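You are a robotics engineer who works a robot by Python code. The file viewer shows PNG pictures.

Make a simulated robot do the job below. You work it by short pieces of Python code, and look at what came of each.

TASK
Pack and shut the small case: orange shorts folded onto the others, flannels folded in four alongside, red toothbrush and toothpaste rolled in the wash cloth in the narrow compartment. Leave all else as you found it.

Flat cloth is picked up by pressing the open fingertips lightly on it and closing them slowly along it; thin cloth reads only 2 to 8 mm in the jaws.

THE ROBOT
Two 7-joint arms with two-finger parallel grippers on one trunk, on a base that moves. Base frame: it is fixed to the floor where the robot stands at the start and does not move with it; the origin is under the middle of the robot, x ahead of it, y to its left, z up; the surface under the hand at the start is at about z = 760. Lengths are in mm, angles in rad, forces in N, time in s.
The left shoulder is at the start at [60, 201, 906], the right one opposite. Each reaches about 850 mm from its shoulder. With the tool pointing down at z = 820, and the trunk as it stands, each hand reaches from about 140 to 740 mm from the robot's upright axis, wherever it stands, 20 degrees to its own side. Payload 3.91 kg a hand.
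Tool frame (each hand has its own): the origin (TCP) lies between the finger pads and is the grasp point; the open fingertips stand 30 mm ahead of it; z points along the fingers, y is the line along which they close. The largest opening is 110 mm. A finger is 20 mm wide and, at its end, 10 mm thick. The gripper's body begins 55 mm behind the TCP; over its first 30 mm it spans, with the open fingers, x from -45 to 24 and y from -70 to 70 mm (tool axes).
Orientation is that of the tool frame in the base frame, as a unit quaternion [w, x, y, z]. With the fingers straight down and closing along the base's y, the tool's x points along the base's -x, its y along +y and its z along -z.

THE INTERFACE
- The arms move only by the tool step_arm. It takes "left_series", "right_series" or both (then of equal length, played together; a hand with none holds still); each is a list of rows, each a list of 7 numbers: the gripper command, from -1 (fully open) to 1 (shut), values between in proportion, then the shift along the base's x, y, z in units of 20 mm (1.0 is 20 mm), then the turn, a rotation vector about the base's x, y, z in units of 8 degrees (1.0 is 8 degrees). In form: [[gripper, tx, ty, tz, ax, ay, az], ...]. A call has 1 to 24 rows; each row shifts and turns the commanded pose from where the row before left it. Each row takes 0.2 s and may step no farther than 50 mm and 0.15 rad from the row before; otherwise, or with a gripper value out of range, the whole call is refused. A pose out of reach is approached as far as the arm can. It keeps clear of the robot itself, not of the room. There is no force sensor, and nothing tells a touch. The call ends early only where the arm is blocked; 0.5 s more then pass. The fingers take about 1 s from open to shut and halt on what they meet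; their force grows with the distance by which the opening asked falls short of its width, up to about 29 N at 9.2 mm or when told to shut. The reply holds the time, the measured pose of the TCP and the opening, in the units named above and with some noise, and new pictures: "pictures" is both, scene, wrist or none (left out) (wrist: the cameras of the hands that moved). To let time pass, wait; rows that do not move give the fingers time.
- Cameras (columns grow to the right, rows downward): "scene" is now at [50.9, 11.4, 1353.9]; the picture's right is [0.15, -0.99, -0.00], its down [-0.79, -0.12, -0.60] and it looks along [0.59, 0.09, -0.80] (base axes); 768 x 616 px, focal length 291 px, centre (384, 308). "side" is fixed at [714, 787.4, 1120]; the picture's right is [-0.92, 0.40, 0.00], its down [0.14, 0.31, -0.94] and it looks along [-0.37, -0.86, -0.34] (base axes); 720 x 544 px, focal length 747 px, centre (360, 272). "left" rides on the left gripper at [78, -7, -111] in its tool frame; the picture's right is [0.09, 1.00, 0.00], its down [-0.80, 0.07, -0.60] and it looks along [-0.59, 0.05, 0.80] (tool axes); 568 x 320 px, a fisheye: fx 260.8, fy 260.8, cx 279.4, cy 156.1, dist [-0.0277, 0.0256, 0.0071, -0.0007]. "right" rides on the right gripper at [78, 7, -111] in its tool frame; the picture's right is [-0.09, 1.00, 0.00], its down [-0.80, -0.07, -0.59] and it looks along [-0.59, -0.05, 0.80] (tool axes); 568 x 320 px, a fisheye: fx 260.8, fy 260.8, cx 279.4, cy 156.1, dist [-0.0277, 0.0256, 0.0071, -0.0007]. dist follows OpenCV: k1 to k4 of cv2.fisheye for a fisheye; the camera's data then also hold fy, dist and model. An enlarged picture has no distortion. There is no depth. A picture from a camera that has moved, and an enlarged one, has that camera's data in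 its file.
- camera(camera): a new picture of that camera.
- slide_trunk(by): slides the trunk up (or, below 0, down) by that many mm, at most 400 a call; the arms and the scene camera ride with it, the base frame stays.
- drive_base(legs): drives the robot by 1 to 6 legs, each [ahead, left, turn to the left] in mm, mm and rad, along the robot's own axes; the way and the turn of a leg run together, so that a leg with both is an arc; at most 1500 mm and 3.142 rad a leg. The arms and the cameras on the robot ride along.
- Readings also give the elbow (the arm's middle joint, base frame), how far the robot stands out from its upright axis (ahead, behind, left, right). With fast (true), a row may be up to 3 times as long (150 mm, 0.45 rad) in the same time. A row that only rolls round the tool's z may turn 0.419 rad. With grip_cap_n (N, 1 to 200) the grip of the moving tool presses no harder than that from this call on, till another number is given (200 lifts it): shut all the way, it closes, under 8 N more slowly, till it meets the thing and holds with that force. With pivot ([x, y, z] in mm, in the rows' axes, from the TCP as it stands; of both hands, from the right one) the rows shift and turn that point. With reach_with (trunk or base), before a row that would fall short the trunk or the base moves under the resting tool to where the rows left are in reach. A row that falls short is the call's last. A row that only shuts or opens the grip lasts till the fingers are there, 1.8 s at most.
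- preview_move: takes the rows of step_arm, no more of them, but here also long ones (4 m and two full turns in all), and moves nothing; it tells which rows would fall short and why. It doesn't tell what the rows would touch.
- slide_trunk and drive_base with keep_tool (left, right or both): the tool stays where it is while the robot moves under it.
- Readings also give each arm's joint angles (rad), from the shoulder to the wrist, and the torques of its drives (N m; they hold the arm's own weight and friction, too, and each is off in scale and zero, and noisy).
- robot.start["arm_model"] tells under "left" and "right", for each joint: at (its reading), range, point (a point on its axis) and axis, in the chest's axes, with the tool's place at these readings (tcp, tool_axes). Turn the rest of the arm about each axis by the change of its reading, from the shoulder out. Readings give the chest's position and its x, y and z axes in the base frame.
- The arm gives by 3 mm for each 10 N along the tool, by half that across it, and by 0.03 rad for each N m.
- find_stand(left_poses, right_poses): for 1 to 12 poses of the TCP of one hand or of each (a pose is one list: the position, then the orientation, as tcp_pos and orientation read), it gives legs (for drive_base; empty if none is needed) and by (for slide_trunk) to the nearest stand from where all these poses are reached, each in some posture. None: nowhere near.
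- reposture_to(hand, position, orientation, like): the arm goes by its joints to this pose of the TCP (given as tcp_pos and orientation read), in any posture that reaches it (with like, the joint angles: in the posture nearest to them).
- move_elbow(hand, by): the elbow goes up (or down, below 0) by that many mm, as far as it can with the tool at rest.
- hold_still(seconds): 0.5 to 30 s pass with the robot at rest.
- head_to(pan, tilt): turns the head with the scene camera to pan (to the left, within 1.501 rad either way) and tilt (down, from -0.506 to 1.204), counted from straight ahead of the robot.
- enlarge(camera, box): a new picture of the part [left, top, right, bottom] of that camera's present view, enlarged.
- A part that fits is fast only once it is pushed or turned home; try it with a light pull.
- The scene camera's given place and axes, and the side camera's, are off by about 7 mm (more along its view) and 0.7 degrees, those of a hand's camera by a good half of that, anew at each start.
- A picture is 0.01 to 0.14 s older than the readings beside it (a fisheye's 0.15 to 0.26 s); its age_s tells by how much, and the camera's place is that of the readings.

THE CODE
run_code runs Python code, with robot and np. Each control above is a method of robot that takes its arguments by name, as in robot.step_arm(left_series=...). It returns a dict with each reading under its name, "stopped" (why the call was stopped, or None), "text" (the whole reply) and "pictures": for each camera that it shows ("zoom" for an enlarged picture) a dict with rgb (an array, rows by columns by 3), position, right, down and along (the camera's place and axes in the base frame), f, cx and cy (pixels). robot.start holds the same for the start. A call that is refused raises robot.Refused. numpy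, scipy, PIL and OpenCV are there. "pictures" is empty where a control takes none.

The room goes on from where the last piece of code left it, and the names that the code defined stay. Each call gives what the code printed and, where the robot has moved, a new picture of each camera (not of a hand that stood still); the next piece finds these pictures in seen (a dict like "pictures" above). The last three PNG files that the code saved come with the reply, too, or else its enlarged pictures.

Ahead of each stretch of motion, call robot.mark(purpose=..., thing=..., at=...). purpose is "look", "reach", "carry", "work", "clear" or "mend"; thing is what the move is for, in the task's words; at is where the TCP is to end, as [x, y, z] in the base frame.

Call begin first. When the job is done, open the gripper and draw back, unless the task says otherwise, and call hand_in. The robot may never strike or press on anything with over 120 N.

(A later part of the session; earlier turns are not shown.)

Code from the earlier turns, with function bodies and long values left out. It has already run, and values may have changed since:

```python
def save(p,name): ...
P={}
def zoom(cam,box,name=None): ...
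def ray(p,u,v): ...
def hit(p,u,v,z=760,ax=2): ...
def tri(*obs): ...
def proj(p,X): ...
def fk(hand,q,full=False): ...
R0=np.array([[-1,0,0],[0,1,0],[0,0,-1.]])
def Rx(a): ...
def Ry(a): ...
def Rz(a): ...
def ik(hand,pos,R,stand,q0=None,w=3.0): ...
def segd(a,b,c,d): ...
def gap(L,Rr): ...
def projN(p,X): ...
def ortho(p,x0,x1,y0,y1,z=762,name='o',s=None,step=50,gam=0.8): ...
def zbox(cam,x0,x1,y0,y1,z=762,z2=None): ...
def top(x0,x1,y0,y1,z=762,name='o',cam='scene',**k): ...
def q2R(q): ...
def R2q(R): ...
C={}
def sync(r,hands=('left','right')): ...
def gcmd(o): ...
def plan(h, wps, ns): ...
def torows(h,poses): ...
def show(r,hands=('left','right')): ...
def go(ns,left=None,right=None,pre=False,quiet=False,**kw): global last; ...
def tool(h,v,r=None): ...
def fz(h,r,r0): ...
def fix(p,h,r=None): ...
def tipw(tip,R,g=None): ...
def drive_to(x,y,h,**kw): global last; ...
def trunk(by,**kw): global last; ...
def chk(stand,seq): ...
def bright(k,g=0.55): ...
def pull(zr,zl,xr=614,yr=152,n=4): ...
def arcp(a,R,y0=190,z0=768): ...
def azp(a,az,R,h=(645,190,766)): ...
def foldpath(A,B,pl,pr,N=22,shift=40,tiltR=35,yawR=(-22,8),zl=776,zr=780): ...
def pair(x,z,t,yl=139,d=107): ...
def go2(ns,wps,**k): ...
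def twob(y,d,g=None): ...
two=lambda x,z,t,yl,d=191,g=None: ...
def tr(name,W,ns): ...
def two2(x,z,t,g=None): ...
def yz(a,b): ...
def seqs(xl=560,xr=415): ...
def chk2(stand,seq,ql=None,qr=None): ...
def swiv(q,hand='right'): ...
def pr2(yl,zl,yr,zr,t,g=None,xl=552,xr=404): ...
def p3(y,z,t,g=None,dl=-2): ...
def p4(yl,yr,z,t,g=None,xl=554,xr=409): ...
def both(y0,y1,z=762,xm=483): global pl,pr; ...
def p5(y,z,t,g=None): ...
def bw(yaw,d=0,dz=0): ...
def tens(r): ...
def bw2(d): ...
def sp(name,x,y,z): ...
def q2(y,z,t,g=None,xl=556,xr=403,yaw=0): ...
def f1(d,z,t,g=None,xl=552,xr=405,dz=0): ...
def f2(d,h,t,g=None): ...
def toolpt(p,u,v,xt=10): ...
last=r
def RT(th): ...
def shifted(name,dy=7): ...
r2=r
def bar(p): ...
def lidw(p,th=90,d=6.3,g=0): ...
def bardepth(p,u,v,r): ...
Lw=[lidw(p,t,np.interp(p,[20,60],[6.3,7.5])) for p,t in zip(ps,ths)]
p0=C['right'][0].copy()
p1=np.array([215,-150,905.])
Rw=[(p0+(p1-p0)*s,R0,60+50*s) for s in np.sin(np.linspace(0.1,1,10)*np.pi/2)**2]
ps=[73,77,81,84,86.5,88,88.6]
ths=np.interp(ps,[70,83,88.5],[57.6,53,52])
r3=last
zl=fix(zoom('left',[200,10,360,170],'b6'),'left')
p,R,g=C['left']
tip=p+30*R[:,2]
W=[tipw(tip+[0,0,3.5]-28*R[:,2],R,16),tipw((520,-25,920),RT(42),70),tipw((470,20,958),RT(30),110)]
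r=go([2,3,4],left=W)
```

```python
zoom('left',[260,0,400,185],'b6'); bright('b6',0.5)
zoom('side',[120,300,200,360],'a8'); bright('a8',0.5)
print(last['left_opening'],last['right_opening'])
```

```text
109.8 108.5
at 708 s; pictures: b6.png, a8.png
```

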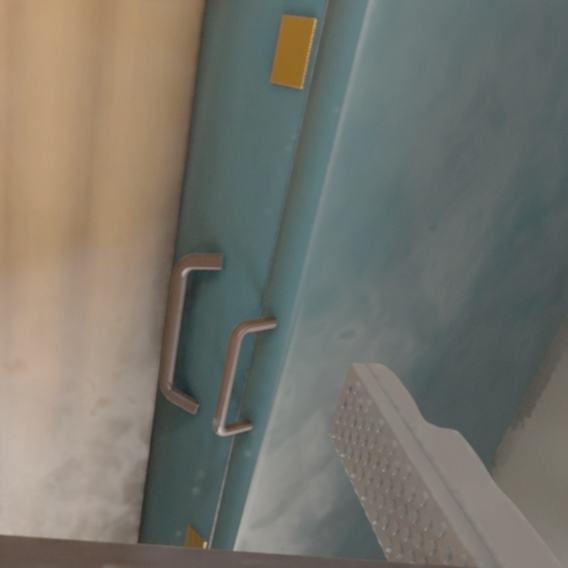

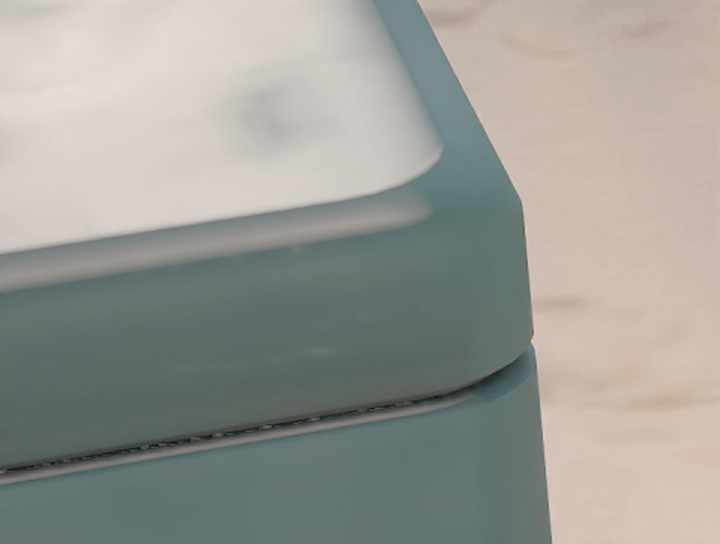

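Request:
hand_in()

```text
Handed in.
```

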